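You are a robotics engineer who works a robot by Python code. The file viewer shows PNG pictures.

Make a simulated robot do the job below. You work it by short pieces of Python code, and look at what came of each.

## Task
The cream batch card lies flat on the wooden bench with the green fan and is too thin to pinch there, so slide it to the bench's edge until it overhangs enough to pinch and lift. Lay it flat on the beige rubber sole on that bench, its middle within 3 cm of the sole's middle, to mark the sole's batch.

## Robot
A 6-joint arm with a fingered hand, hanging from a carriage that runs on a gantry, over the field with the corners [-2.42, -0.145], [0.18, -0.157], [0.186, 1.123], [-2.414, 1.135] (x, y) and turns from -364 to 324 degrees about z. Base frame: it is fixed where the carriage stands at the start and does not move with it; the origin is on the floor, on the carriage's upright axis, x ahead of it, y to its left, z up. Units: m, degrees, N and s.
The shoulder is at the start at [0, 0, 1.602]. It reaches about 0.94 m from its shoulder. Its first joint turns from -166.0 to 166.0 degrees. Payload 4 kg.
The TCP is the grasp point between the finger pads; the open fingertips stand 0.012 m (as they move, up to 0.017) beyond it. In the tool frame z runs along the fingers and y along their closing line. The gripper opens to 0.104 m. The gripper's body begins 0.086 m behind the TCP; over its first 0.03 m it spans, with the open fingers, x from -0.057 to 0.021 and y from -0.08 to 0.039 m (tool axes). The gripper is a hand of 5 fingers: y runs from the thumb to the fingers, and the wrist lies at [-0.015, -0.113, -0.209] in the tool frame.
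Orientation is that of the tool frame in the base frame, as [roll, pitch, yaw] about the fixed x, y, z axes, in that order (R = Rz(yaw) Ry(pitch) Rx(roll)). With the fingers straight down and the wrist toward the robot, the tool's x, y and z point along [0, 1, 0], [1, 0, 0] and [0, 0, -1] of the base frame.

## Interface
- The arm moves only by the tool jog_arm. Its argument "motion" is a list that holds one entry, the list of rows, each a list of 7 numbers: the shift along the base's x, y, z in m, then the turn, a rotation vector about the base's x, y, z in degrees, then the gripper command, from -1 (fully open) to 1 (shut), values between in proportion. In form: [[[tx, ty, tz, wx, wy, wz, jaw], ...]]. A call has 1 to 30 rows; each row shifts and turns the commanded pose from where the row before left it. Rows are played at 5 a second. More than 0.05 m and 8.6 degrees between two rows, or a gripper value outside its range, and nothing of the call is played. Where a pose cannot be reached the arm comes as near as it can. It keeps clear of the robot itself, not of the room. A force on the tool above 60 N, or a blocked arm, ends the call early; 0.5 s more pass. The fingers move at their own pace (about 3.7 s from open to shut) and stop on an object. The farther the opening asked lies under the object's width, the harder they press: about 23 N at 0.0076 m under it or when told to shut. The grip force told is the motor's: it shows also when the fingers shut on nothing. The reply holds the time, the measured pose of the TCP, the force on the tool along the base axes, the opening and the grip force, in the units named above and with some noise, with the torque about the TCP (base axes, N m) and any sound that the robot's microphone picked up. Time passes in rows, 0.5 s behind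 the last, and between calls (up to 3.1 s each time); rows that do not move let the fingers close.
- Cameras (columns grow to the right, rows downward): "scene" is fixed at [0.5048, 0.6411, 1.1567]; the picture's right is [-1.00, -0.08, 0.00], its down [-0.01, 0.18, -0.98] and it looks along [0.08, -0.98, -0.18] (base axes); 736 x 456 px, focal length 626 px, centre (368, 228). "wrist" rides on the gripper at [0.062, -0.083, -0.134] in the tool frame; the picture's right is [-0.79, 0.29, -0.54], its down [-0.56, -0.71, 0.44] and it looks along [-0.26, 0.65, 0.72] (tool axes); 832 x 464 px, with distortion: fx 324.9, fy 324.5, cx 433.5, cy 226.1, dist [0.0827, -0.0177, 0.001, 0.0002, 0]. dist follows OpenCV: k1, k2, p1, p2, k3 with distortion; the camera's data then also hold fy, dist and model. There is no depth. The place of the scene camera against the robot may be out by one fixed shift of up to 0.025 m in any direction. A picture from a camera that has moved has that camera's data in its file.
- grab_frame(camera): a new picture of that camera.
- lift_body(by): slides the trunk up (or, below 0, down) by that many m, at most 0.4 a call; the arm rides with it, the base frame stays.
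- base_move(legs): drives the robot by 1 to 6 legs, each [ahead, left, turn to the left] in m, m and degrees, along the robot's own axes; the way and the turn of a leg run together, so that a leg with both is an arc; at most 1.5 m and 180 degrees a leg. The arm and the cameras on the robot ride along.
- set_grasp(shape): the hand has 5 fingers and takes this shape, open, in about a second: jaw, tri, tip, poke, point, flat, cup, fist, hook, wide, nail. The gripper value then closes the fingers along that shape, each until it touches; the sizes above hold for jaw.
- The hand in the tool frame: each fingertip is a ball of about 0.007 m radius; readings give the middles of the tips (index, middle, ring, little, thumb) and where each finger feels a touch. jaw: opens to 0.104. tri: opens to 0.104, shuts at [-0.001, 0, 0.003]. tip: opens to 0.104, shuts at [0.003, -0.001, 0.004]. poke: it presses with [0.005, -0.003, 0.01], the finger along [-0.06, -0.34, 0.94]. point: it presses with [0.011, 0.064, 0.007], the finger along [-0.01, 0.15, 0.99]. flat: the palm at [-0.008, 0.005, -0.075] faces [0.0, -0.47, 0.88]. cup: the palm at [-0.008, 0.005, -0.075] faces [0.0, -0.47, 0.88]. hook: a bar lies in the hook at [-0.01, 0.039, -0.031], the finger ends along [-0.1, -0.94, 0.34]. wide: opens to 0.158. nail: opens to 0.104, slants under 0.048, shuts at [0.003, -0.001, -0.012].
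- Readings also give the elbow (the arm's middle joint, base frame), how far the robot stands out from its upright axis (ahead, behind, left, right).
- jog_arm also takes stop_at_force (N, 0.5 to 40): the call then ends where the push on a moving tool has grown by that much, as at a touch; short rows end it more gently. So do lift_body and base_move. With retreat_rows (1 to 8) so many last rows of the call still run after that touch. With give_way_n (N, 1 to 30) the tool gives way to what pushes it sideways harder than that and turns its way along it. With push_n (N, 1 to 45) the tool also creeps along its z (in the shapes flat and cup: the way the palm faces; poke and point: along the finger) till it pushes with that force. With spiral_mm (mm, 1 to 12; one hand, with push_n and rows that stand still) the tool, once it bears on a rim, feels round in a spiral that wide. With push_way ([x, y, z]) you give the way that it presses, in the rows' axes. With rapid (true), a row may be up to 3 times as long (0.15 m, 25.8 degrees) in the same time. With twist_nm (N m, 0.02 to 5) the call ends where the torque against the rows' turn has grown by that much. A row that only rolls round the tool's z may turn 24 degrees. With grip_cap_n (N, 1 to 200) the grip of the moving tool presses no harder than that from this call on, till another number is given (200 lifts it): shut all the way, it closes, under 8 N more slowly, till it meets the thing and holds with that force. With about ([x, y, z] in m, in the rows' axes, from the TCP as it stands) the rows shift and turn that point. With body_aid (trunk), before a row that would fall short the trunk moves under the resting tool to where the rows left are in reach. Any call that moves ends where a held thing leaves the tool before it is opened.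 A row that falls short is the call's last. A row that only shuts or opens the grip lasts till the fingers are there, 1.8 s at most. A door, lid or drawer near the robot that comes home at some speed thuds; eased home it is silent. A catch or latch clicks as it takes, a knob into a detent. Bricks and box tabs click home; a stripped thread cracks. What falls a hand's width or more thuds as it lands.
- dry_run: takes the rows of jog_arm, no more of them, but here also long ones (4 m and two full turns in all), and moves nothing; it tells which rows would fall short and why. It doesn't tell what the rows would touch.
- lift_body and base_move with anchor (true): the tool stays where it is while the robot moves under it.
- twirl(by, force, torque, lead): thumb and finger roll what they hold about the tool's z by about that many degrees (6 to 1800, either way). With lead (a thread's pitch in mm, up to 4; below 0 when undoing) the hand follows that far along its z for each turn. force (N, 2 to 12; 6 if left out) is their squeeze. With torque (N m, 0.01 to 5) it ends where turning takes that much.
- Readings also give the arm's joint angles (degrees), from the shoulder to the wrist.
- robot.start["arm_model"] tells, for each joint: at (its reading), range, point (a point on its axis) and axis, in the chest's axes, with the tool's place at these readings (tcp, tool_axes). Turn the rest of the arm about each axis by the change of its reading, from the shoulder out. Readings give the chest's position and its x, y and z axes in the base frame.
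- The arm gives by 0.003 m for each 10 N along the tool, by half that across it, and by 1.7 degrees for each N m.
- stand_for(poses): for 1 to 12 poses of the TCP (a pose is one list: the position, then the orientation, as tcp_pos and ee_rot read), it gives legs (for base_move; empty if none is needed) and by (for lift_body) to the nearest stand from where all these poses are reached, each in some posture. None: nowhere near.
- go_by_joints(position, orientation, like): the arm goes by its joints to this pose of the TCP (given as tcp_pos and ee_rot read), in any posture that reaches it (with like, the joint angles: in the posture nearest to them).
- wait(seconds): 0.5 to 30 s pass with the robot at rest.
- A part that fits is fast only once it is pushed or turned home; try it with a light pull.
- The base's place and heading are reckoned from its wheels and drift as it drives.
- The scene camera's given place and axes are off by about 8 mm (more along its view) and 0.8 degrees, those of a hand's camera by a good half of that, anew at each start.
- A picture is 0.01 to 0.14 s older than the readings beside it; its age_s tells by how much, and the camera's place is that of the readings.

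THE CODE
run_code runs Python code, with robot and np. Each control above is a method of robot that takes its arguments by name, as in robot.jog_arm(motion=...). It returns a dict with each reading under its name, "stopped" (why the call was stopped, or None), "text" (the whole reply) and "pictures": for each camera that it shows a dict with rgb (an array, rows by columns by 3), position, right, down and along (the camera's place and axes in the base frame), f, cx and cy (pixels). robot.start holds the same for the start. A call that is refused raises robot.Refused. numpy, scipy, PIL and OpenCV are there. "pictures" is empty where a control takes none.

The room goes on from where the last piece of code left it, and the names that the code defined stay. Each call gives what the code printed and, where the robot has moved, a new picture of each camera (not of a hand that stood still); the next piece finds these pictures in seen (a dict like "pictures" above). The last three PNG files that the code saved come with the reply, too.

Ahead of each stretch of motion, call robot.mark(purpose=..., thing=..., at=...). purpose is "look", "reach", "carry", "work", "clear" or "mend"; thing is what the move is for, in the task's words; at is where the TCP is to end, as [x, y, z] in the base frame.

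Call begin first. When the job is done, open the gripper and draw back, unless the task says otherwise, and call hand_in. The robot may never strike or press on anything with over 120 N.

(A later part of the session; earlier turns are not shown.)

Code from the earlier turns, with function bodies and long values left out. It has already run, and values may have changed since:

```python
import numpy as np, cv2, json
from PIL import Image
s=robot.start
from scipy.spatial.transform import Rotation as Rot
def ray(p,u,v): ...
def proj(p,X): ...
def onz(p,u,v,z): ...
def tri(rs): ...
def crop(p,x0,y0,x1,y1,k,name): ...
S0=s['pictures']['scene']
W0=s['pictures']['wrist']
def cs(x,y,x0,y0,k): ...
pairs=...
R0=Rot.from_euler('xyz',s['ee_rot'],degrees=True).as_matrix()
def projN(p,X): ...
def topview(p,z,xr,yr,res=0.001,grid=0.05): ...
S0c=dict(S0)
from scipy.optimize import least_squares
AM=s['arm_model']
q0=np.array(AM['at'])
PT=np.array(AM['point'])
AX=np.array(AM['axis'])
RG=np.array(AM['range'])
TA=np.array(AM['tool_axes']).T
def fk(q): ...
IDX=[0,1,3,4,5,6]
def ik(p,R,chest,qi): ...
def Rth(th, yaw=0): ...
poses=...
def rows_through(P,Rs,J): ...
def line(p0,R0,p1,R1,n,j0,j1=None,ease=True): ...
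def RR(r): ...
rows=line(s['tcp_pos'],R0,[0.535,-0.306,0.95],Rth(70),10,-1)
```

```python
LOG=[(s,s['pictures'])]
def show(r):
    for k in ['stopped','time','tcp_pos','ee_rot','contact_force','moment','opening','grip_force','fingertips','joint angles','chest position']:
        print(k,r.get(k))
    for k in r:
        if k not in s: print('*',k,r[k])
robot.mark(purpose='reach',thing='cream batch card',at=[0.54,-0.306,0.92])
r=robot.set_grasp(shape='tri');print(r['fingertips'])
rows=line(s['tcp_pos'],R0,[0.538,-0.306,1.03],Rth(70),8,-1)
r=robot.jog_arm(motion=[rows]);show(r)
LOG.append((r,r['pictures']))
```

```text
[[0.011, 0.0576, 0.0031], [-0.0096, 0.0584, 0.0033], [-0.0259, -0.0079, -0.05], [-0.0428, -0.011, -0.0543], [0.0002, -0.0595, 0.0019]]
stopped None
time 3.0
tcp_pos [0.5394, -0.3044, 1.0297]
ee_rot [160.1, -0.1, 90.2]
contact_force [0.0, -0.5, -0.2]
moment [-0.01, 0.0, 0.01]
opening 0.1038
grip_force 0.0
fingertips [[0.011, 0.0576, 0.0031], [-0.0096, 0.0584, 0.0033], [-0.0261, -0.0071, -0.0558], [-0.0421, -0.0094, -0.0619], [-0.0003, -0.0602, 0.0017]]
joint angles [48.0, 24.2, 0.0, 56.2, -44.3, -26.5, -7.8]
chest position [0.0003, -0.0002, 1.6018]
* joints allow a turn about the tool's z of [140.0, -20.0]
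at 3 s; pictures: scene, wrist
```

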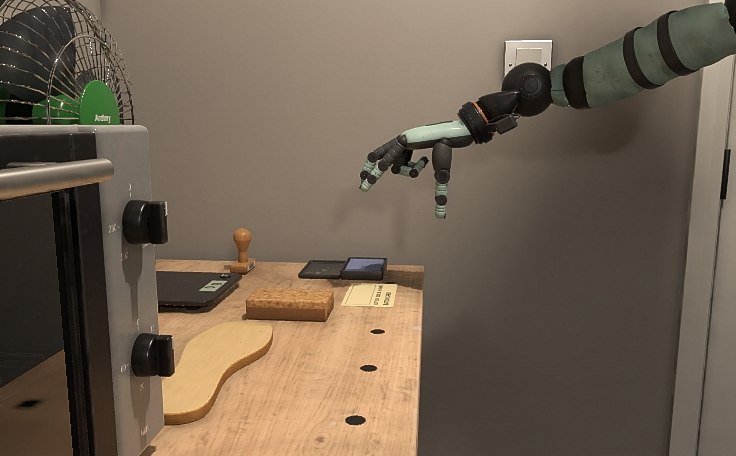

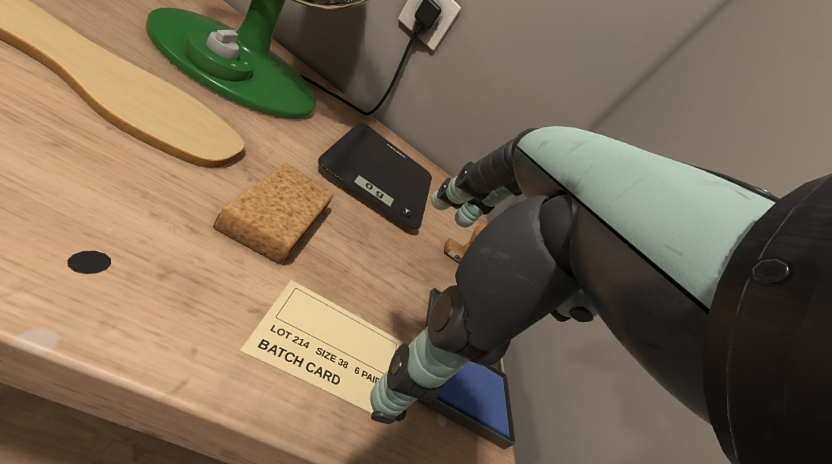

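```python
W1=seen['wrist'];S1=seen['scene']
print({k:v for k,v in W1.items() if k!='rgb'})
def blob(p,u,v,rad,dark=True):
    g=cv2.cvtColor(p['rgb'],cv2.COLOR_RGB2GRAY).astype(float)
    x0,y0=int(max(0,u-rad)),int(max(0,v-rad));a=g[y0:int(v+rad),x0:int(u+rad)]
    m=(a<(np.percentile(a,2)+np.percentile(a,80))/2).astype(np.uint8)
    n,l,st,c=cv2.connectedComponentsWithStats(m);i=1+np.argmax(st[1:,4])
    return c[i]+[x0,y0]
h=blob(W1,89,262,35);h0=blob(W0,223,122,20);print(h,h0)
print(tri([ray(W0,*h0),ray(W1,*h)]))
for k,b in [('c_nearL',(240,350.5)),('c_farL',(291,280))]:
    print(k,tri([ray(W0,*pairs[k][1]),ray(W1,*b)]))
crop(W1,220,260,420,430,6,'a.png')
Image.fromarray(topview(W1,0.882,(0.45,1.05),(-0.55,0.25),0.0006)).save('b.png')
crop(S1,340,80,540,230,6,'c.png')
for t in r['fingertips']:
    X=np.array(r['tcp_pos'])+RR(r)@t
    print(X,(proj(S0c,X)+0.5-[340,80])*6)
```

```text
{'position': array([ 0.4153, -0.2438,  1.1285]), 'right': array([ 0.088 , -0.7891,  0.6079]), 'down': array([-0.5133, -0.559 , -0.6512]), 'along': array([ 0.8536, -0.2547, -0.4543]), 'f': 324.9, 'cx': 433.5, 'cy': 226.1, 'fy': 324.5, 'dist': array([ 0.0827, -0.0177,  0.001 ,  0.0002,  0.    ]), 'model': 'radial', 'age_s': 0.12}
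[ 88.8325 261.8375] [222.9026 122.4256]
(array([ 0.6036, -0.118 ,  0.831 ]), [0.0005623476276596698, 0.0005623476276596863])
c_nearL (array([ 0.5623, -0.2444,  0.8748]), [0.0020321806381325826, 0.002032180638132546])
c_farL (array([ 0.6266, -0.2451,  0.8876]), [0.0022545325948723576, 0.0022545325948724205])
[ 0.5946 -0.2932  1.0464] [176.7779 656.68  ]
[ 0.5955 -0.3138  1.0465] [179.5542 647.0665]
[ 0.5138 -0.3307  1.0797] [501.2748 513.7161]
[ 0.5096 -0.3467  1.0846] [517.2297 490.0322]
[ 0.4834 -0.3049  1.0076] [618.2433 807.8937]
at 3 s; pictures: a.png, b.png, c.png
```

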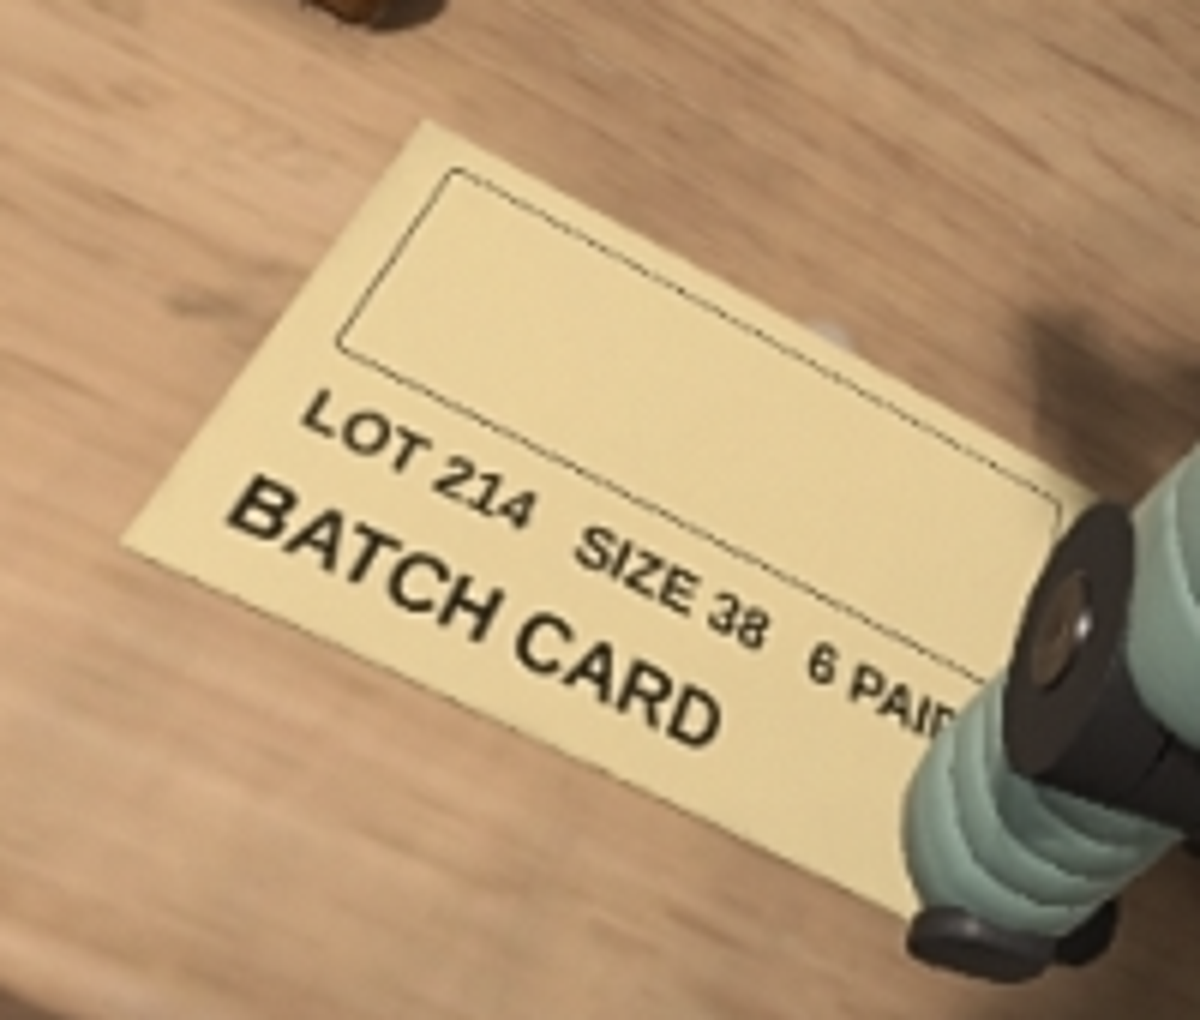

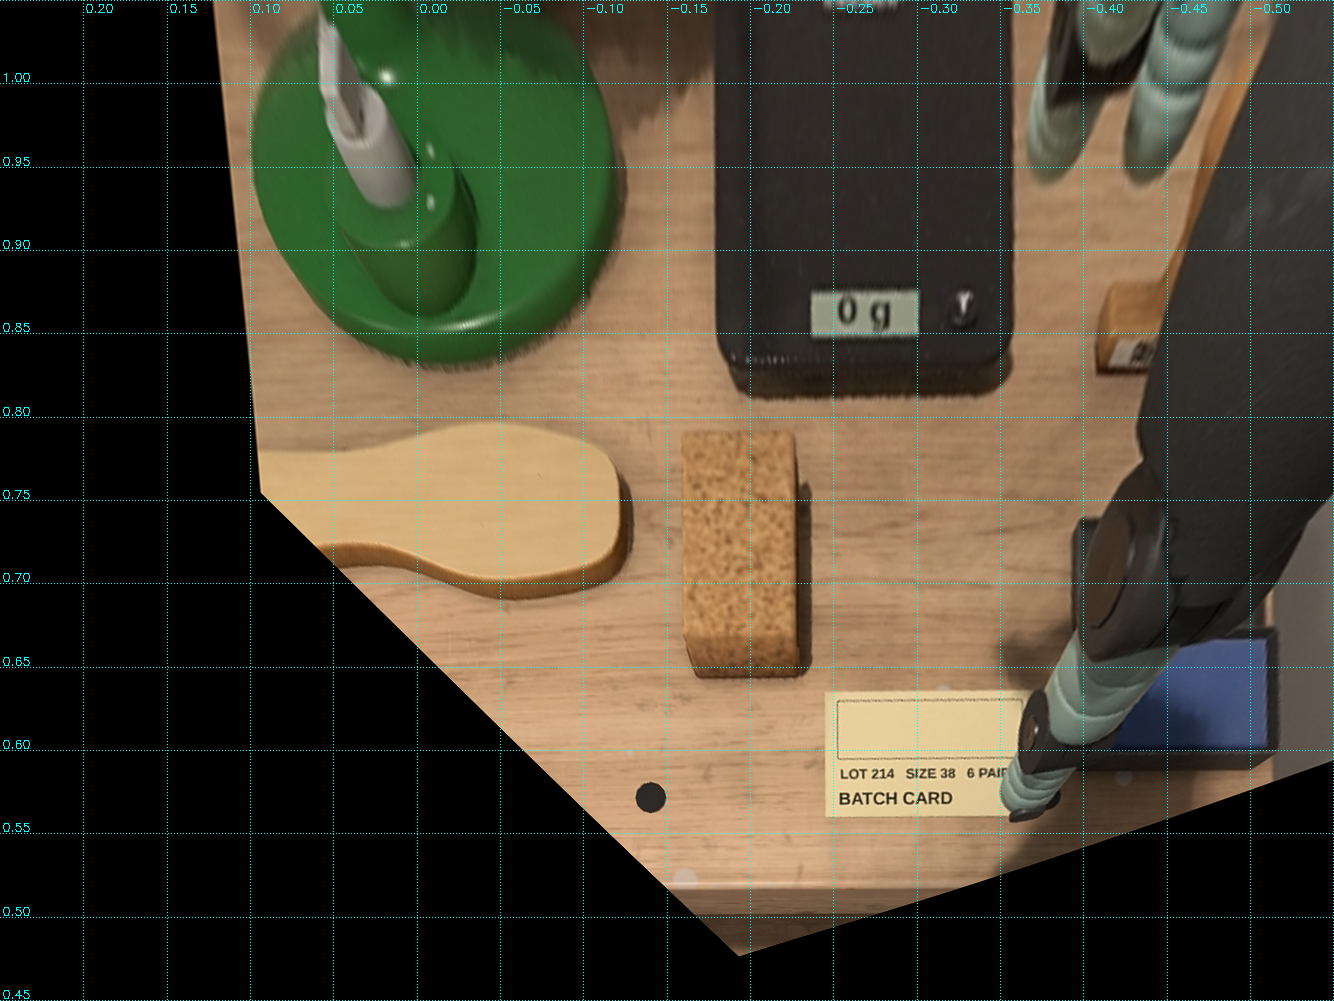

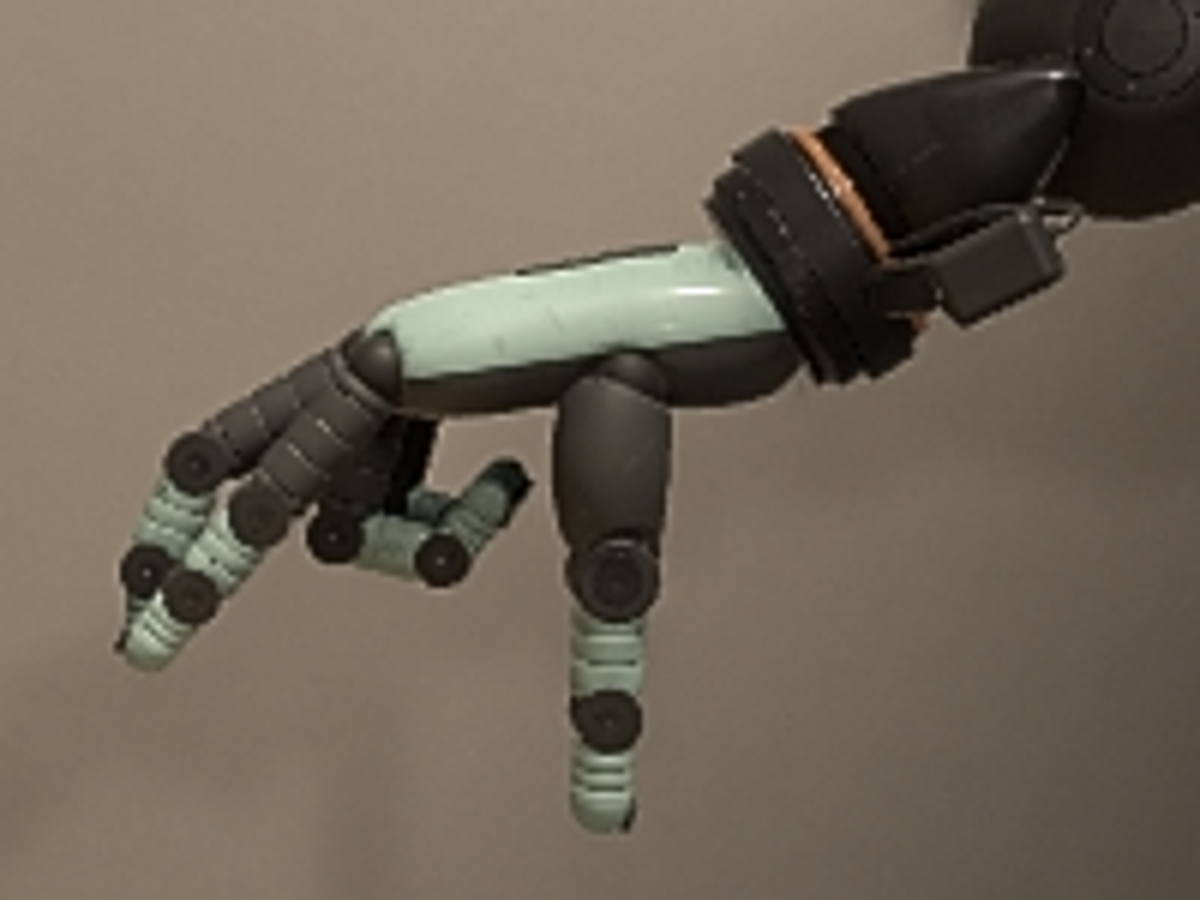

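```python
def snap():
    a=robot.grab_frame(camera='wrist');b=robot.grab_frame(camera='scene')
    return a,{'wrist':a['pictures']['wrist'],'scene':b['pictures']['scene']}
a,P=snap();print({k:v for k,v in a.items() if k!='pictures'});print(P['wrist']['position'],P['wrist']['along'],blob(P['wrist'],89,262,35))
LOG.append((r,P))
r=robot.lift_body(by=-0.105);show(r)
r=robot.lift_body(by=-0.24,anchor=True);show(r)
```

```text
{'stopped': None, 'text': 'taken', 'taken': ''}
[ 0.4153 -0.2438  1.1285] [ 0.8536 -0.2547 -0.4543] [ 88.8452 261.8502]
stopped None
time 4.8
tcp_pos [0.5393, -0.3053, 0.9254]
ee_rot [160.1, -0.1, 90.2]
contact_force [0.0, -0.4, -0.4]
moment [-0.05, 0.01, 0.0]
opening 0.1038
grip_force 0.1
fingertips [[0.011, 0.0576, 0.0031], [-0.0096, 0.0584, 0.0033], [-0.0261, -0.0071, -0.0558], [-0.0421, -0.0094, -0.0619], [-0.0003, -0.0602, 0.0017]]
joint angles [48.1, 24.2, 0.0, 56.6, -44.4, -26.7, -7.6]
chest position [-0.0003, -0.0004, 1.4967]
stopped None
time 8.9
tcp_pos [0.5401, -0.3053, 0.9265]
ee_rot [160.0, 0.0, 90.1]
contact_force [-0.3, 0.7, -1.1]
moment [-0.04, 0.04, -0.03]
opening 0.1038
grip_force 0.1
fingertips [[0.011, 0.0576, 0.0031], [-0.0096, 0.0584, 0.0033], [-0.0261, -0.0071, -0.0558], [-0.0421, -0.0094, -0.0619], [-0.0003, -0.0602, 0.0017]]
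joint angles [50.8, 33.8, 0.0, 90.7, -78.9, -48.5, 41.6]
chest position [0.0003, 0.0001, 1.2588]
at 9 s; pictures: scene, wrist
```

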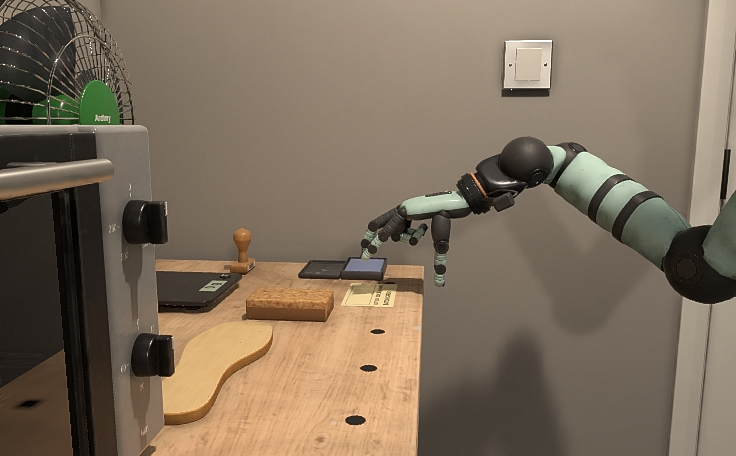

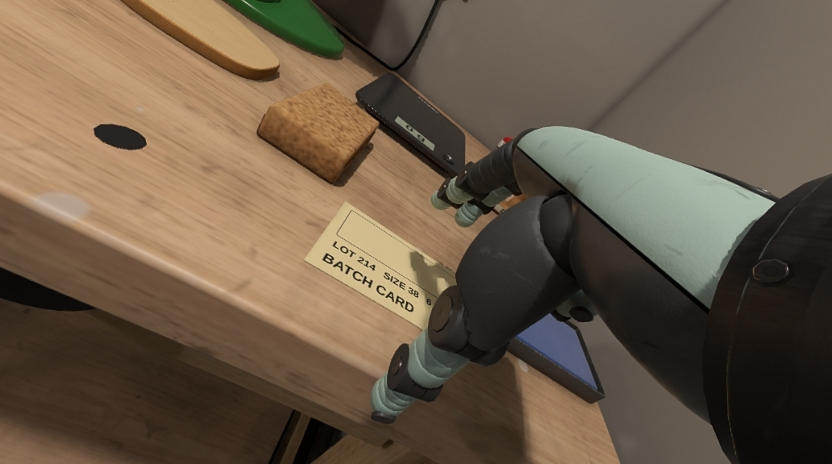

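```python
W2=seen['wrist'];S2=seen['scene'];r2=r;LOG.append((r,dict(seen)))
h2=blob(W2,120,136,38);print(h2)
print(tri([ray(W1,*h),ray(W2,*h2)]),tri([ray(W0,*h0),ray(W1,*h),ray(W2,*h2)]))
crop(W2,290,170,490,340,6,'a.png')
Image.fromarray(topview(W2,0.882,(0.47,0.85),(-0.55,0.1),0.0005)).save('b.png')
crop(S2,330,170,530,320,6,'c.png')
for t in r['fingertips']:
    X=np.array(r['tcp_pos'])+RR(r)@t
    print(X,(proj(S0c,X)+0.5-[330,170])*6,(proj(W2,X)+0.5-[290,170])*6)
```

```text
[119.658 136.439]
(array([ 0.5744, -0.1376,  0.8769]), [0.0004058042882520278, 0.00040580428825200734]) (array([ 0.5719, -0.1382,  0.8779]), [0.002570761138265889, 0.001802292929652538, 0.0007897909481211353])
[ 0.5953 -0.2942  0.9433] [234.2708 517.4539] [925.8209 222.3645]
[ 0.5961 -0.3148  0.9434] [237.1823 499.6172] [1076.6717  328.0991]
[ 0.5144 -0.3314  0.9765] [552.9152 367.7764] [1619.9195  776.6586]
[ 0.5102 -0.3475  0.9815] [568.8249 338.7652] [1878.8049  911.4667]
[ 0.4841 -0.3057  0.9043] [666.7566 662.4372] [ 589.5721 1530.8603]
at 9 s; pictures: a.png, b.png, c.png
```

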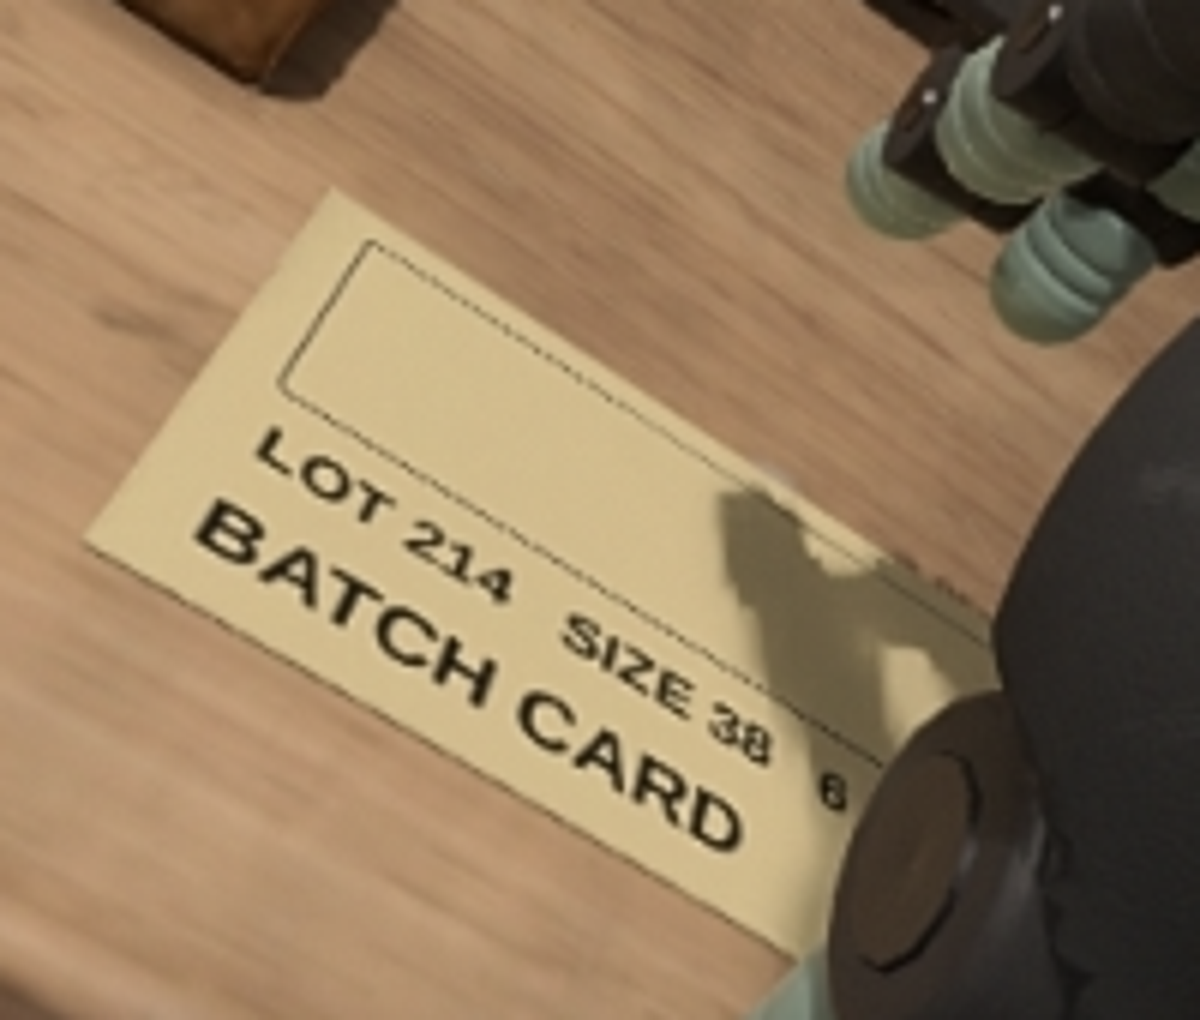

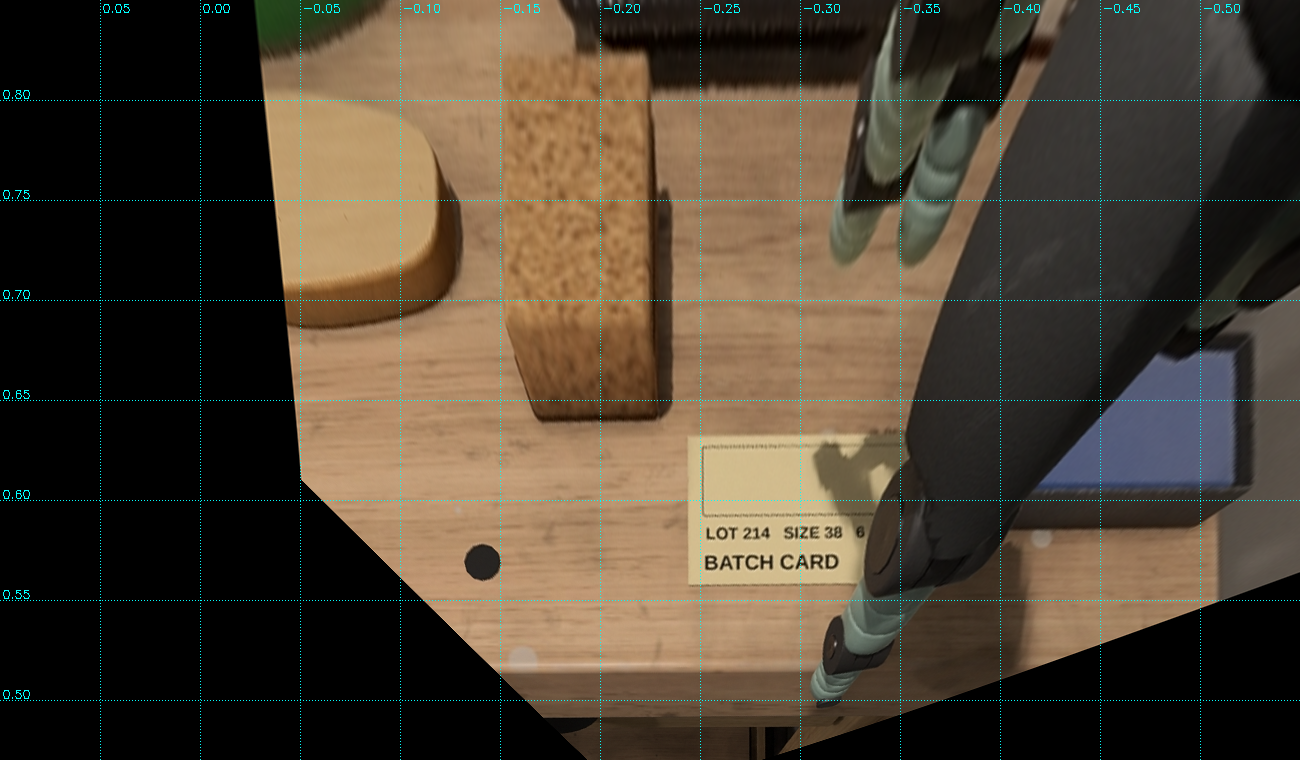

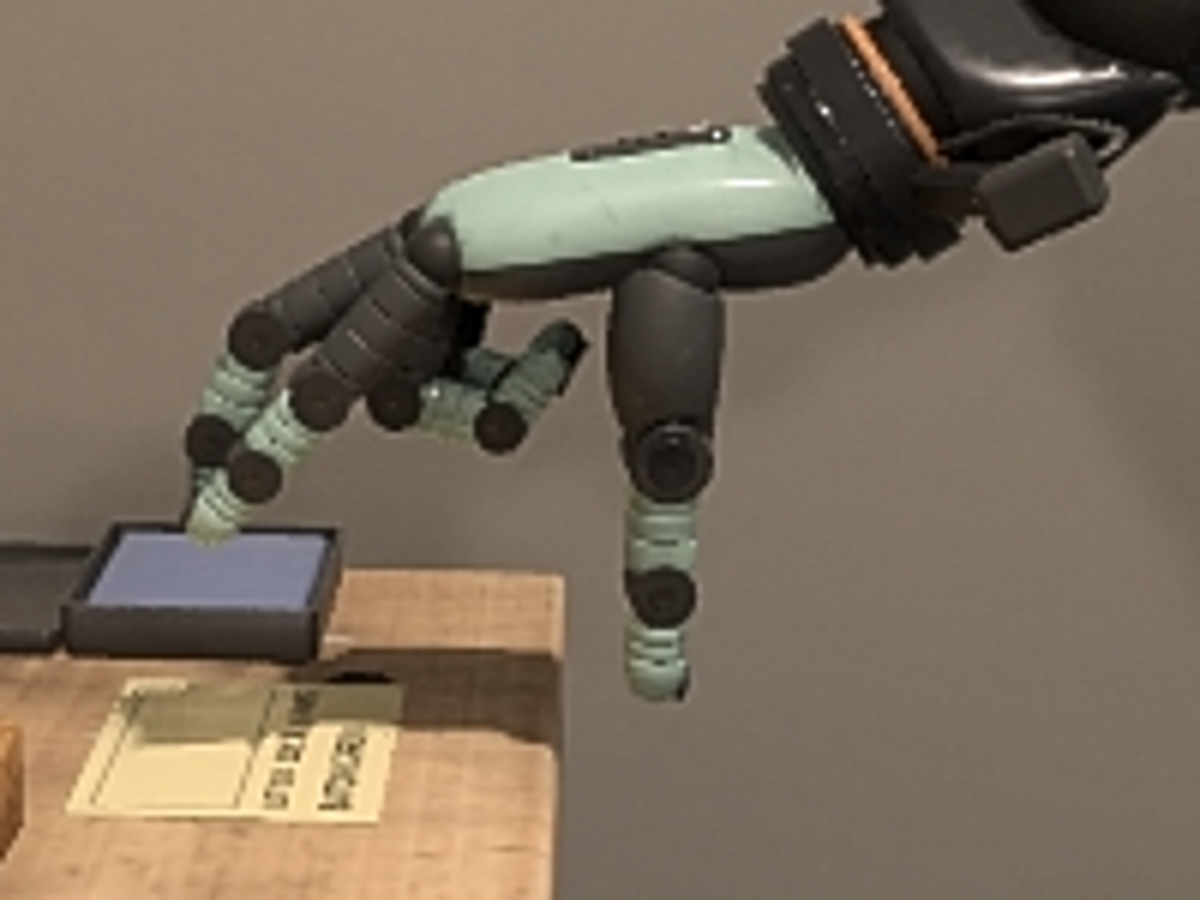

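```python
def adj(p,e):
    M=np.stack([p['right'],p['down'],p['along']],1)
    U,_,Vt=np.linalg.svd(M);M=U@Vt
    q=dict(p);q['position']=p['position']+M@e[:3]
    M2=M@Rot.from_rotvec(e[3:6]).as_matrix()
    q['right'],q['down'],q['along']=M2.T
    return q
def tips(r): return np.array(r['tcp_pos'])+np.array(r['fingertips'])@RR(r).T
r1=LOG[1][0]
# bench features: name -> [(cam kind, picture, uv)]
F={k:[('s',S0,a),('w',W0,b)] for k,(a,b) in pairs.items() if k!='stamp'}
F['h1']=[('s',S0,blob(S0,377,331,12)),('w',W0,h0),('w',W1,h),('w',W2,h2)]
F['h2']=[('s',S0,blob(S0,368,368,14)),('w',W0,blob(W0,105,46,20))]
F['c_nearL']+=[('w',W1,cs(119,543,220,260,6)),('w',W2,cs(83,539,290,170,6))]
F['c_farL']+=[('w',W1,cs(425,118,220,260,6)),('w',W2,cs(331,185,290,170,6))]
F['spot']+=[('w',W1,(36,340)),('w',W2,(60.5,206))]
KN=[('w',W2,cs(905,180,290,170,6),tips(r2)[0],1.5),('w',W2,cs(1050,283,290,170,6),tips(r2)[1],1.5),('w',W2,(388,401),tips(r2)[4],5),
('s',S0,cs(222,912,430,0,6),tips(s)[0],1),('s',S0,cs(685,908,430,0,6),tips(s)[4],1),
('s',S1,cs(150,645,340,80,6),tips(r1)[0],1),('s',S1,cs(601,803,340,80,6),tips(r1)[4],1),
('s',S2,cs(211,519,330,170,6),tips(r2)[0],1),('s',S2,cs(654,671,330,170,6),tips(r2)[4],1)]
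def BA(zprior=None):
    names=list(F)
    def f(x):
        E={'w':x[:6],'s':x[6:12]};z=x[12];o=[]
        for i,n in enumerate(names):
            X=np.r_[x[13+2*i:15+2*i],z]
            for k,p,uv in F[n]: o+=list((projN(adj(p,E[k]),X)[0]-uv)/(1.0 if k=='w' else 0.5))
        for k,p,uv,X,sg in KN: o+=list((projN(adj(p,E[k]),X)[0]-uv)/sg)
        o+=list(x[:3]/[.004,.004,.006])+list(x[3:6]/.008)+list(x[6:9]/.016)+list(x[9:12]/.014)
        if zprior: o.append((z-zprior)/.001)
        return np.array(o)
    x0=np.r_[np.zeros(12),0.88,np.concatenate([onz(F[n][1][1],*F[n][1][2],0.88)[:2] for n in names])]
    res=least_squares(f,x0,x_scale=0.001)
    x=res.x;sd=np.sqrt(np.diag(np.linalg.inv(res.jac.T@res.jac)))
    print('w',x[:6],'s',x[6:12],'z',x[12],sd[12],'rms',np.sqrt(np.mean(res.fun**2)))
    for i,n in enumerate(names): print(n,x[13+2*i:15+2*i],sd[13+2*i:15+2*i])
    print(np.round(res.fun,1))
    return x[:6],x[6:12],x[12]
EW,ES,ZB=BA()
Image.fromarray(topview(adj(W2,EW),ZB,(0.47,0.67),(-0.42,-0.1),0.00025,0.02)).save('b.png')
Image.fromarray(topview(adj(S0,ES),ZB,(0.47,0.67),(-0.42,-0.1),0.00025,0.02)).save('a.png')
```

```text
w [ 0.0018  0.0036 -0.0109 -0.007  -0.0009  0.009 ] s [ 0.0021  0.0049  0.0175  0.0051 -0.0142 -0.0029] z 0.8805197534402014 0.0008290437550237887 rms 0.4599990848532758
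c_nearL [ 0.5509 -0.2448] [0.001  0.0009]
c_farL [ 0.6265 -0.2449] [0.0012 0.001 ]
c_farR [ 0.6253 -0.372 ] [0.0014 0.0017]
c_nearR [ 0.5495 -0.3724] [0.0011 0.0016]
h1 [ 0.5636 -0.1378] [0.0012 0.001 ]
h2 [ 0.564  -0.0177] [0.0016 0.0015]
spot [ 0.5133 -0.1583] [0.0011 0.001 ]
[-0.3 -0.1 -0.1  0.  -0.2 -0.1  0.   0.4 -0.6  0.2 -0.  -0.3 -0.4  0.3
 -0.   0.8 -0.  -0.2 -0.1  0.   0.  -0.   0.  -0.1 -0.1 -0.1  0.1 -0.3
 -0.   0.1 -0.1  0.1  0.   0.4  0.2  0.1  0.4 -0.7  0.4 -0.7 -0.1  0.4
  0.1 -0.6  0.2  0.2  0.1 -0.2  0.3 -0.8 -0.1  0.  -0.2 -0.1  0.7  1.
  0.5  0.5  0.1 -0.  -0.2 -0.4  0.5  0.9 -1.8 -0.9 -0.1  1.1  0.1  0.3
  1.1  0.4 -1.  -0.2]
at 9 s; pictures: b.png, a.png
```

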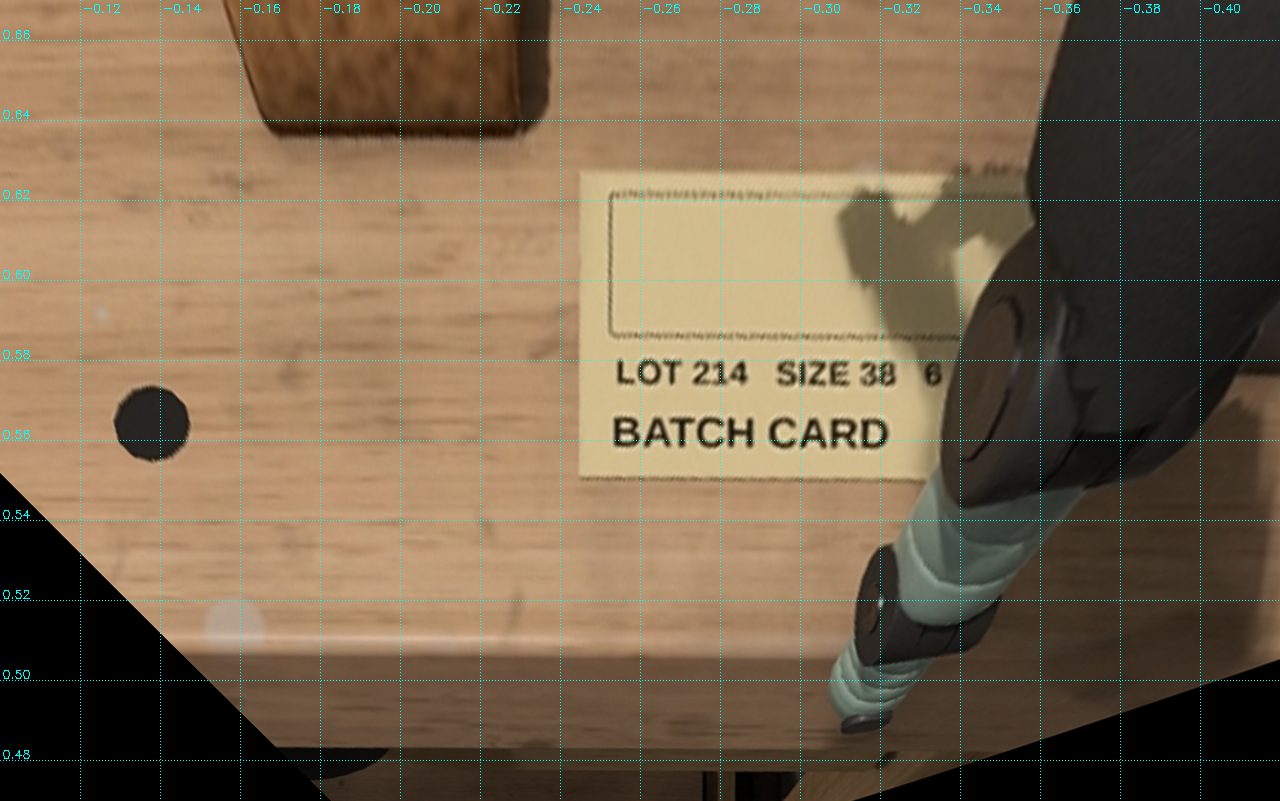

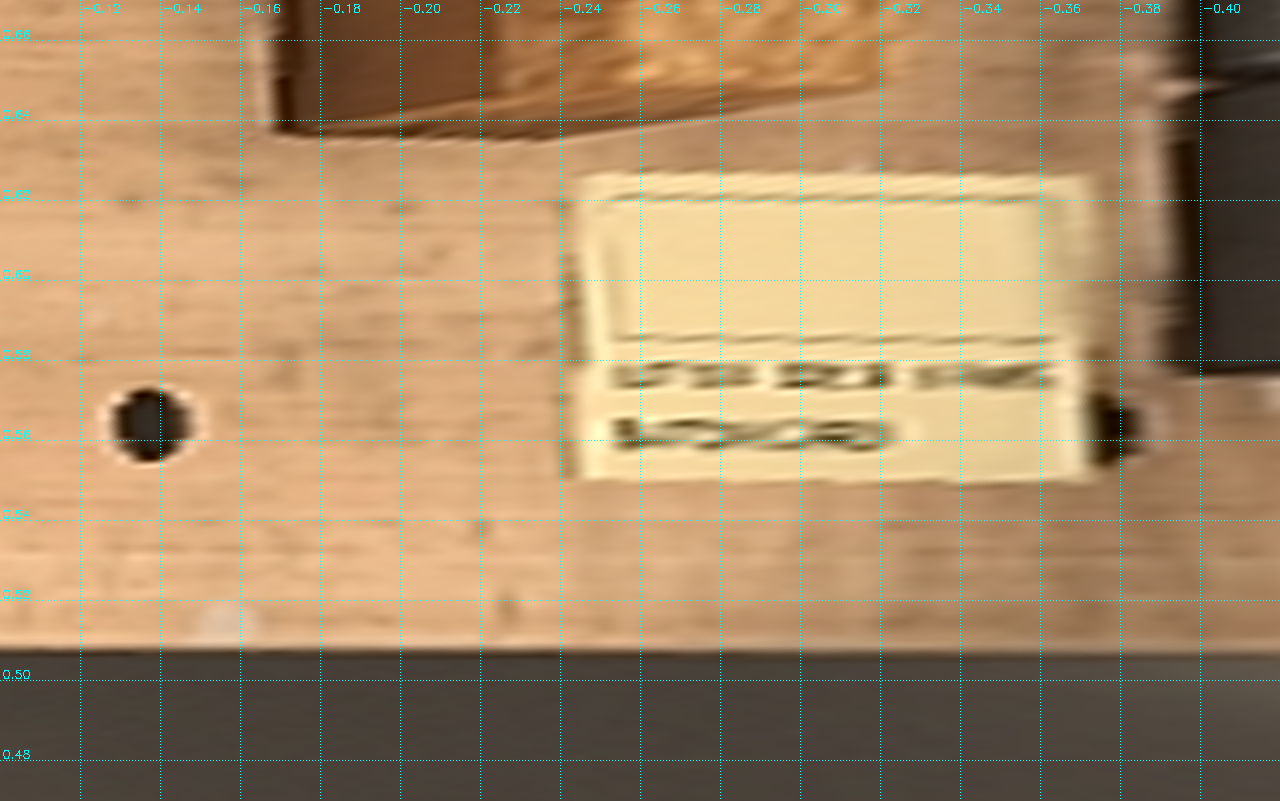

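```python
robot.mark(purpose='reach',thing='cream batch card',at=[0.543,-0.309,0.871])
rows=line(r['tcp_pos'],Rth(70),[0.543,-0.309,0.878],Rth(70),5,-1)
r=robot.jog_arm(motion=[rows]);show(r)
r=robot.jog_arm(motion=[[[0,0,-0.0015,0,0,0,-1]]*9],stop_at_force=2.5);show(r);print(r['text'])
print(tips(r))
```

```text
stopped None
time 10.2
tcp_pos [0.542, -0.3093, 0.8761]
ee_rot [160.2, -0.2, 90.2]
contact_force [0.2, 0.3, -0.2]
moment [0.01, 0.01, 0.04]
opening 0.1038
grip_force 0.1
fingertips [[0.011, 0.0576, 0.0031], [-0.0096, 0.0584, 0.0033], [-0.0261, -0.0071, -0.0558], [-0.0421, -0.0094, -0.0619], [-0.0003, -0.0602, 0.0017]]
joint angles [50.3, 29.7, 0.0, 85.7, -69.2, -46.2, 28.8]
chest position [0.0004, 0.0001, 1.2588]
* joints allow a turn about the tool's z of [40.0, -20.0]
stopped stopped in row 7: the force on the tool changed by as much as was asked; the commanded pose now lies on the row's line, as far along as the tool got
time 12.1
tcp_pos [0.5426, -0.3093, 0.8699]
ee_rot [159.9, 0.0, 90.0]
contact_force [0.3, 0.3, 0.1]
moment [0.0, -0.05, -0.01]
opening 0.1036
grip_force 0.0
fingertips [[0.011, 0.0576, 0.0031], [-0.0096, 0.0584, 0.0033], [-0.0261, -0.0071, -0.0558], [-0.0421, -0.0094, -0.0619], [-0.0003, -0.0602, 0.0017]]
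joint angles [50.3, 28.9, 0.0, 85.5, -67.7, -45.6, 27.1]
chest position [0.0004, 0.0001, 1.2588]
* touch [None, [-0.0111, 0.0577, 0.0098], None, None, None]
* joints allow a turn about the tool's z of [40.0, -20.0]
* stopped in row 7 the force on the tool changed by as much as was asked; the commanded pose now lies on the row's line, as far along as the tool got
time: 12.1
tcp_pos: [0.5426, -0.3093, 0.8699]
ee_rot: [159.9, 0.0, 90.0]
contact_force: [0.3, 0.3, 0.1]
moment: [0.0, -0.05, -0.01]
opening: 0.1036
grip_force: 0.0
shape: tri
fingertips: [[0.011, 0.0576, 0.0031], [-0.0096, 0.0584, 0.0033], [-0.0261, -0.0071, -0.0558], [-0.0421, -0.0094, -0.0619], [-0.0003, -0.0602, 0.0017]]
touch: [-, [-0.0111, 0.0577, 0.0098], -, -, -]
joint angles: [50.3, 28.9, 0.0, 85.5, -67.7, -45.6, 27.1]
elbow: [0.1371, -0.1658, 0.9497]
joints allow a turn about the tool's z of: [40.0, -20.0]
trunk travel left (down, up): [-0.209, 0.389]
robot x, y, heading: [0.0006, 0.0009, -0.1]
stands out: [0.61, 0.1, 0.1, 0.408]
chest position: [0.0004, 0.0001, 1.2588]
chest axes: [[1.0, 0.0, 0.0001], [0.0, 1.0, 0.0], [-0.0001, 0.0, 1.0]]
stopped in row 7: the force on the tool changed by as much as was asked; the commanded pose now lies on the row's line, as far along as the tool got
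[[ 0.5978 -0.2983  0.8868]
 [ 0.5986 -0.3189  0.8869]
 [ 0.5168 -0.3354  0.9199]
 [ 0.5125 -0.3514  0.9248]
 [ 0.4867 -0.3096  0.8476]]
at 12 s; pictures: scene, wrist
```

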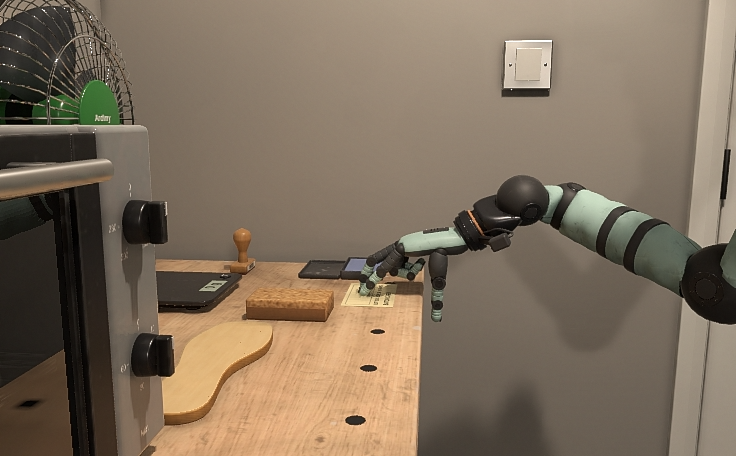

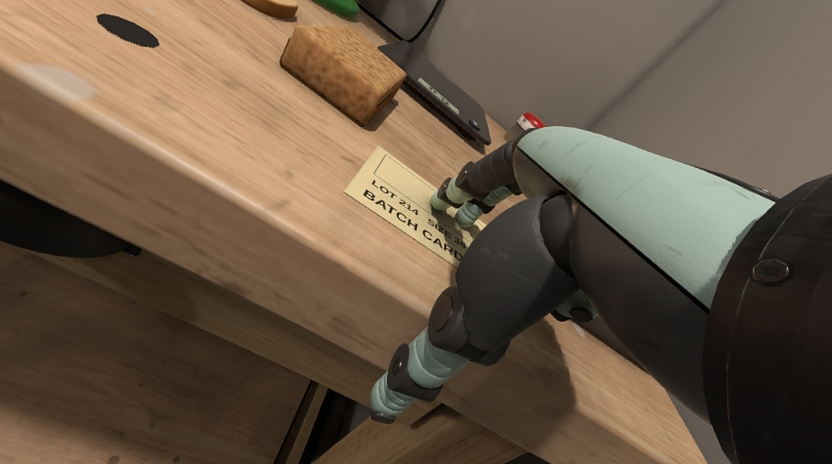

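```python
W3=seen['wrist'];r3=r
robot.mark(purpose='work',thing='cream batch card',at=[0.4726,-0.309,0.870])
p=np.array(r['tcp_pos'])
rows=[[0,0,0,0,0,0,-1]]*2+line(p,Rth(70),p+[-0.070,0,0],Rth(70),13,-1)
r=robot.jog_arm(motion=[rows],push_n=4,push_way=[0,0,-1]);show(r);print(tips(r))
W4=r['pictures']['wrist'];S4=r['pictures']['scene']
Image.fromarray(topview(adj(W4,EW),ZB,(0.45,0.65),(-0.42,-0.1),0.00025,0.02)).save('b.png')
Image.fromarray(topview(adj(S4,ES),ZB,(0.45,0.65),(-0.42,-0.1),0.00025,0.02)).save('a.png')
```

```text
stopped None
time 15.6
tcp_pos [0.4735, -0.3081, 0.87]
ee_rot [159.3, 0.1, 90.1]
contact_force [1.1, 0.1, 5.3]
moment [-0.08, -0.26, -0.04]
opening 0.1026
grip_force 0.0
fingertips [[0.011, 0.0576, 0.0031], [-0.0096, 0.0584, 0.0033], [-0.0261, -0.0071, -0.0558], [-0.0421, -0.0094, -0.0619], [-0.0003, -0.0602, 0.0017]]
joint angles [58.0, 23.7, 0.0, 96.0, -80.2, -43.3, 35.2]
chest position [0.0008, -0.0001, 1.2588]
* touch [None, [-0.0101, 0.0609, 0.011], None, None, None]
* joints allow a turn about the tool's z of [40.0, 0.0]
[[ 0.5285 -0.297   0.8874]
 [ 0.5293 -0.3176  0.8876]
 [ 0.4472 -0.3342  0.9197]
 [ 0.4429 -0.3502  0.9247]
 [ 0.4178 -0.3085  0.8471]]
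Traceback (most recent call last):
  File "code13", line 7, in <module>
    W4=r['pictures']['wrist'];S4=r['pictures']['scene']
       ~~~~~~~~~~~~~^^^^^^^^^
KeyError: 'wrist'
at 16 s; pictures: scene, wrist
```

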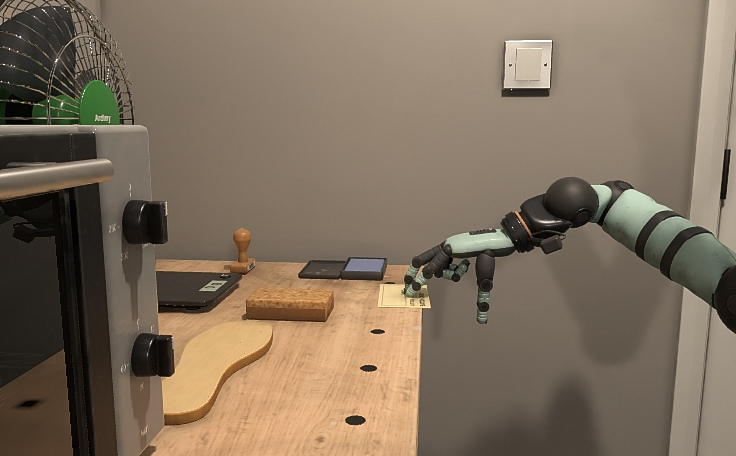

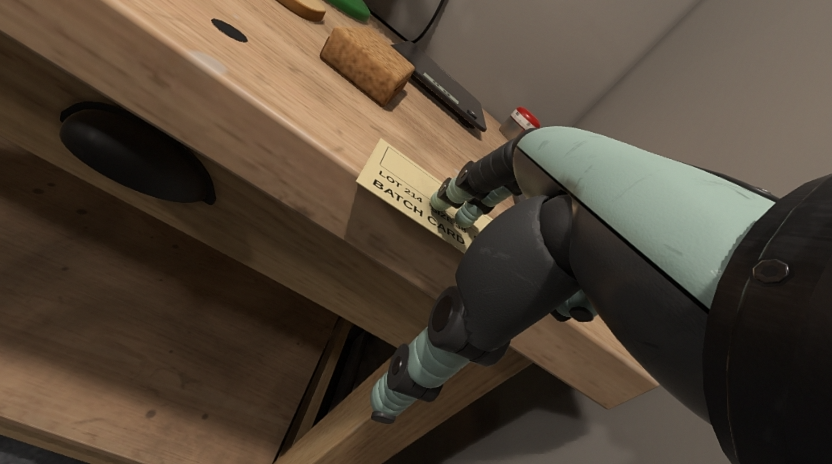

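```python
W4=seen['wrist'];S4=seen['scene'];r4=r
Image.fromarray(topview(adj(W4,EW),ZB,(0.45,0.65),(-0.42,-0.1),0.00025,0.02)).save('b.png')
Image.fromarray(topview(adj(S4,ES),ZB,(0.45,0.65),(-0.42,-0.1),0.00025,0.02)).save('a.png')
crop(W4,330,120,510,280,6,'c.png')
```

```text
at 16 s; pictures: b.png, a.png, c.png
```

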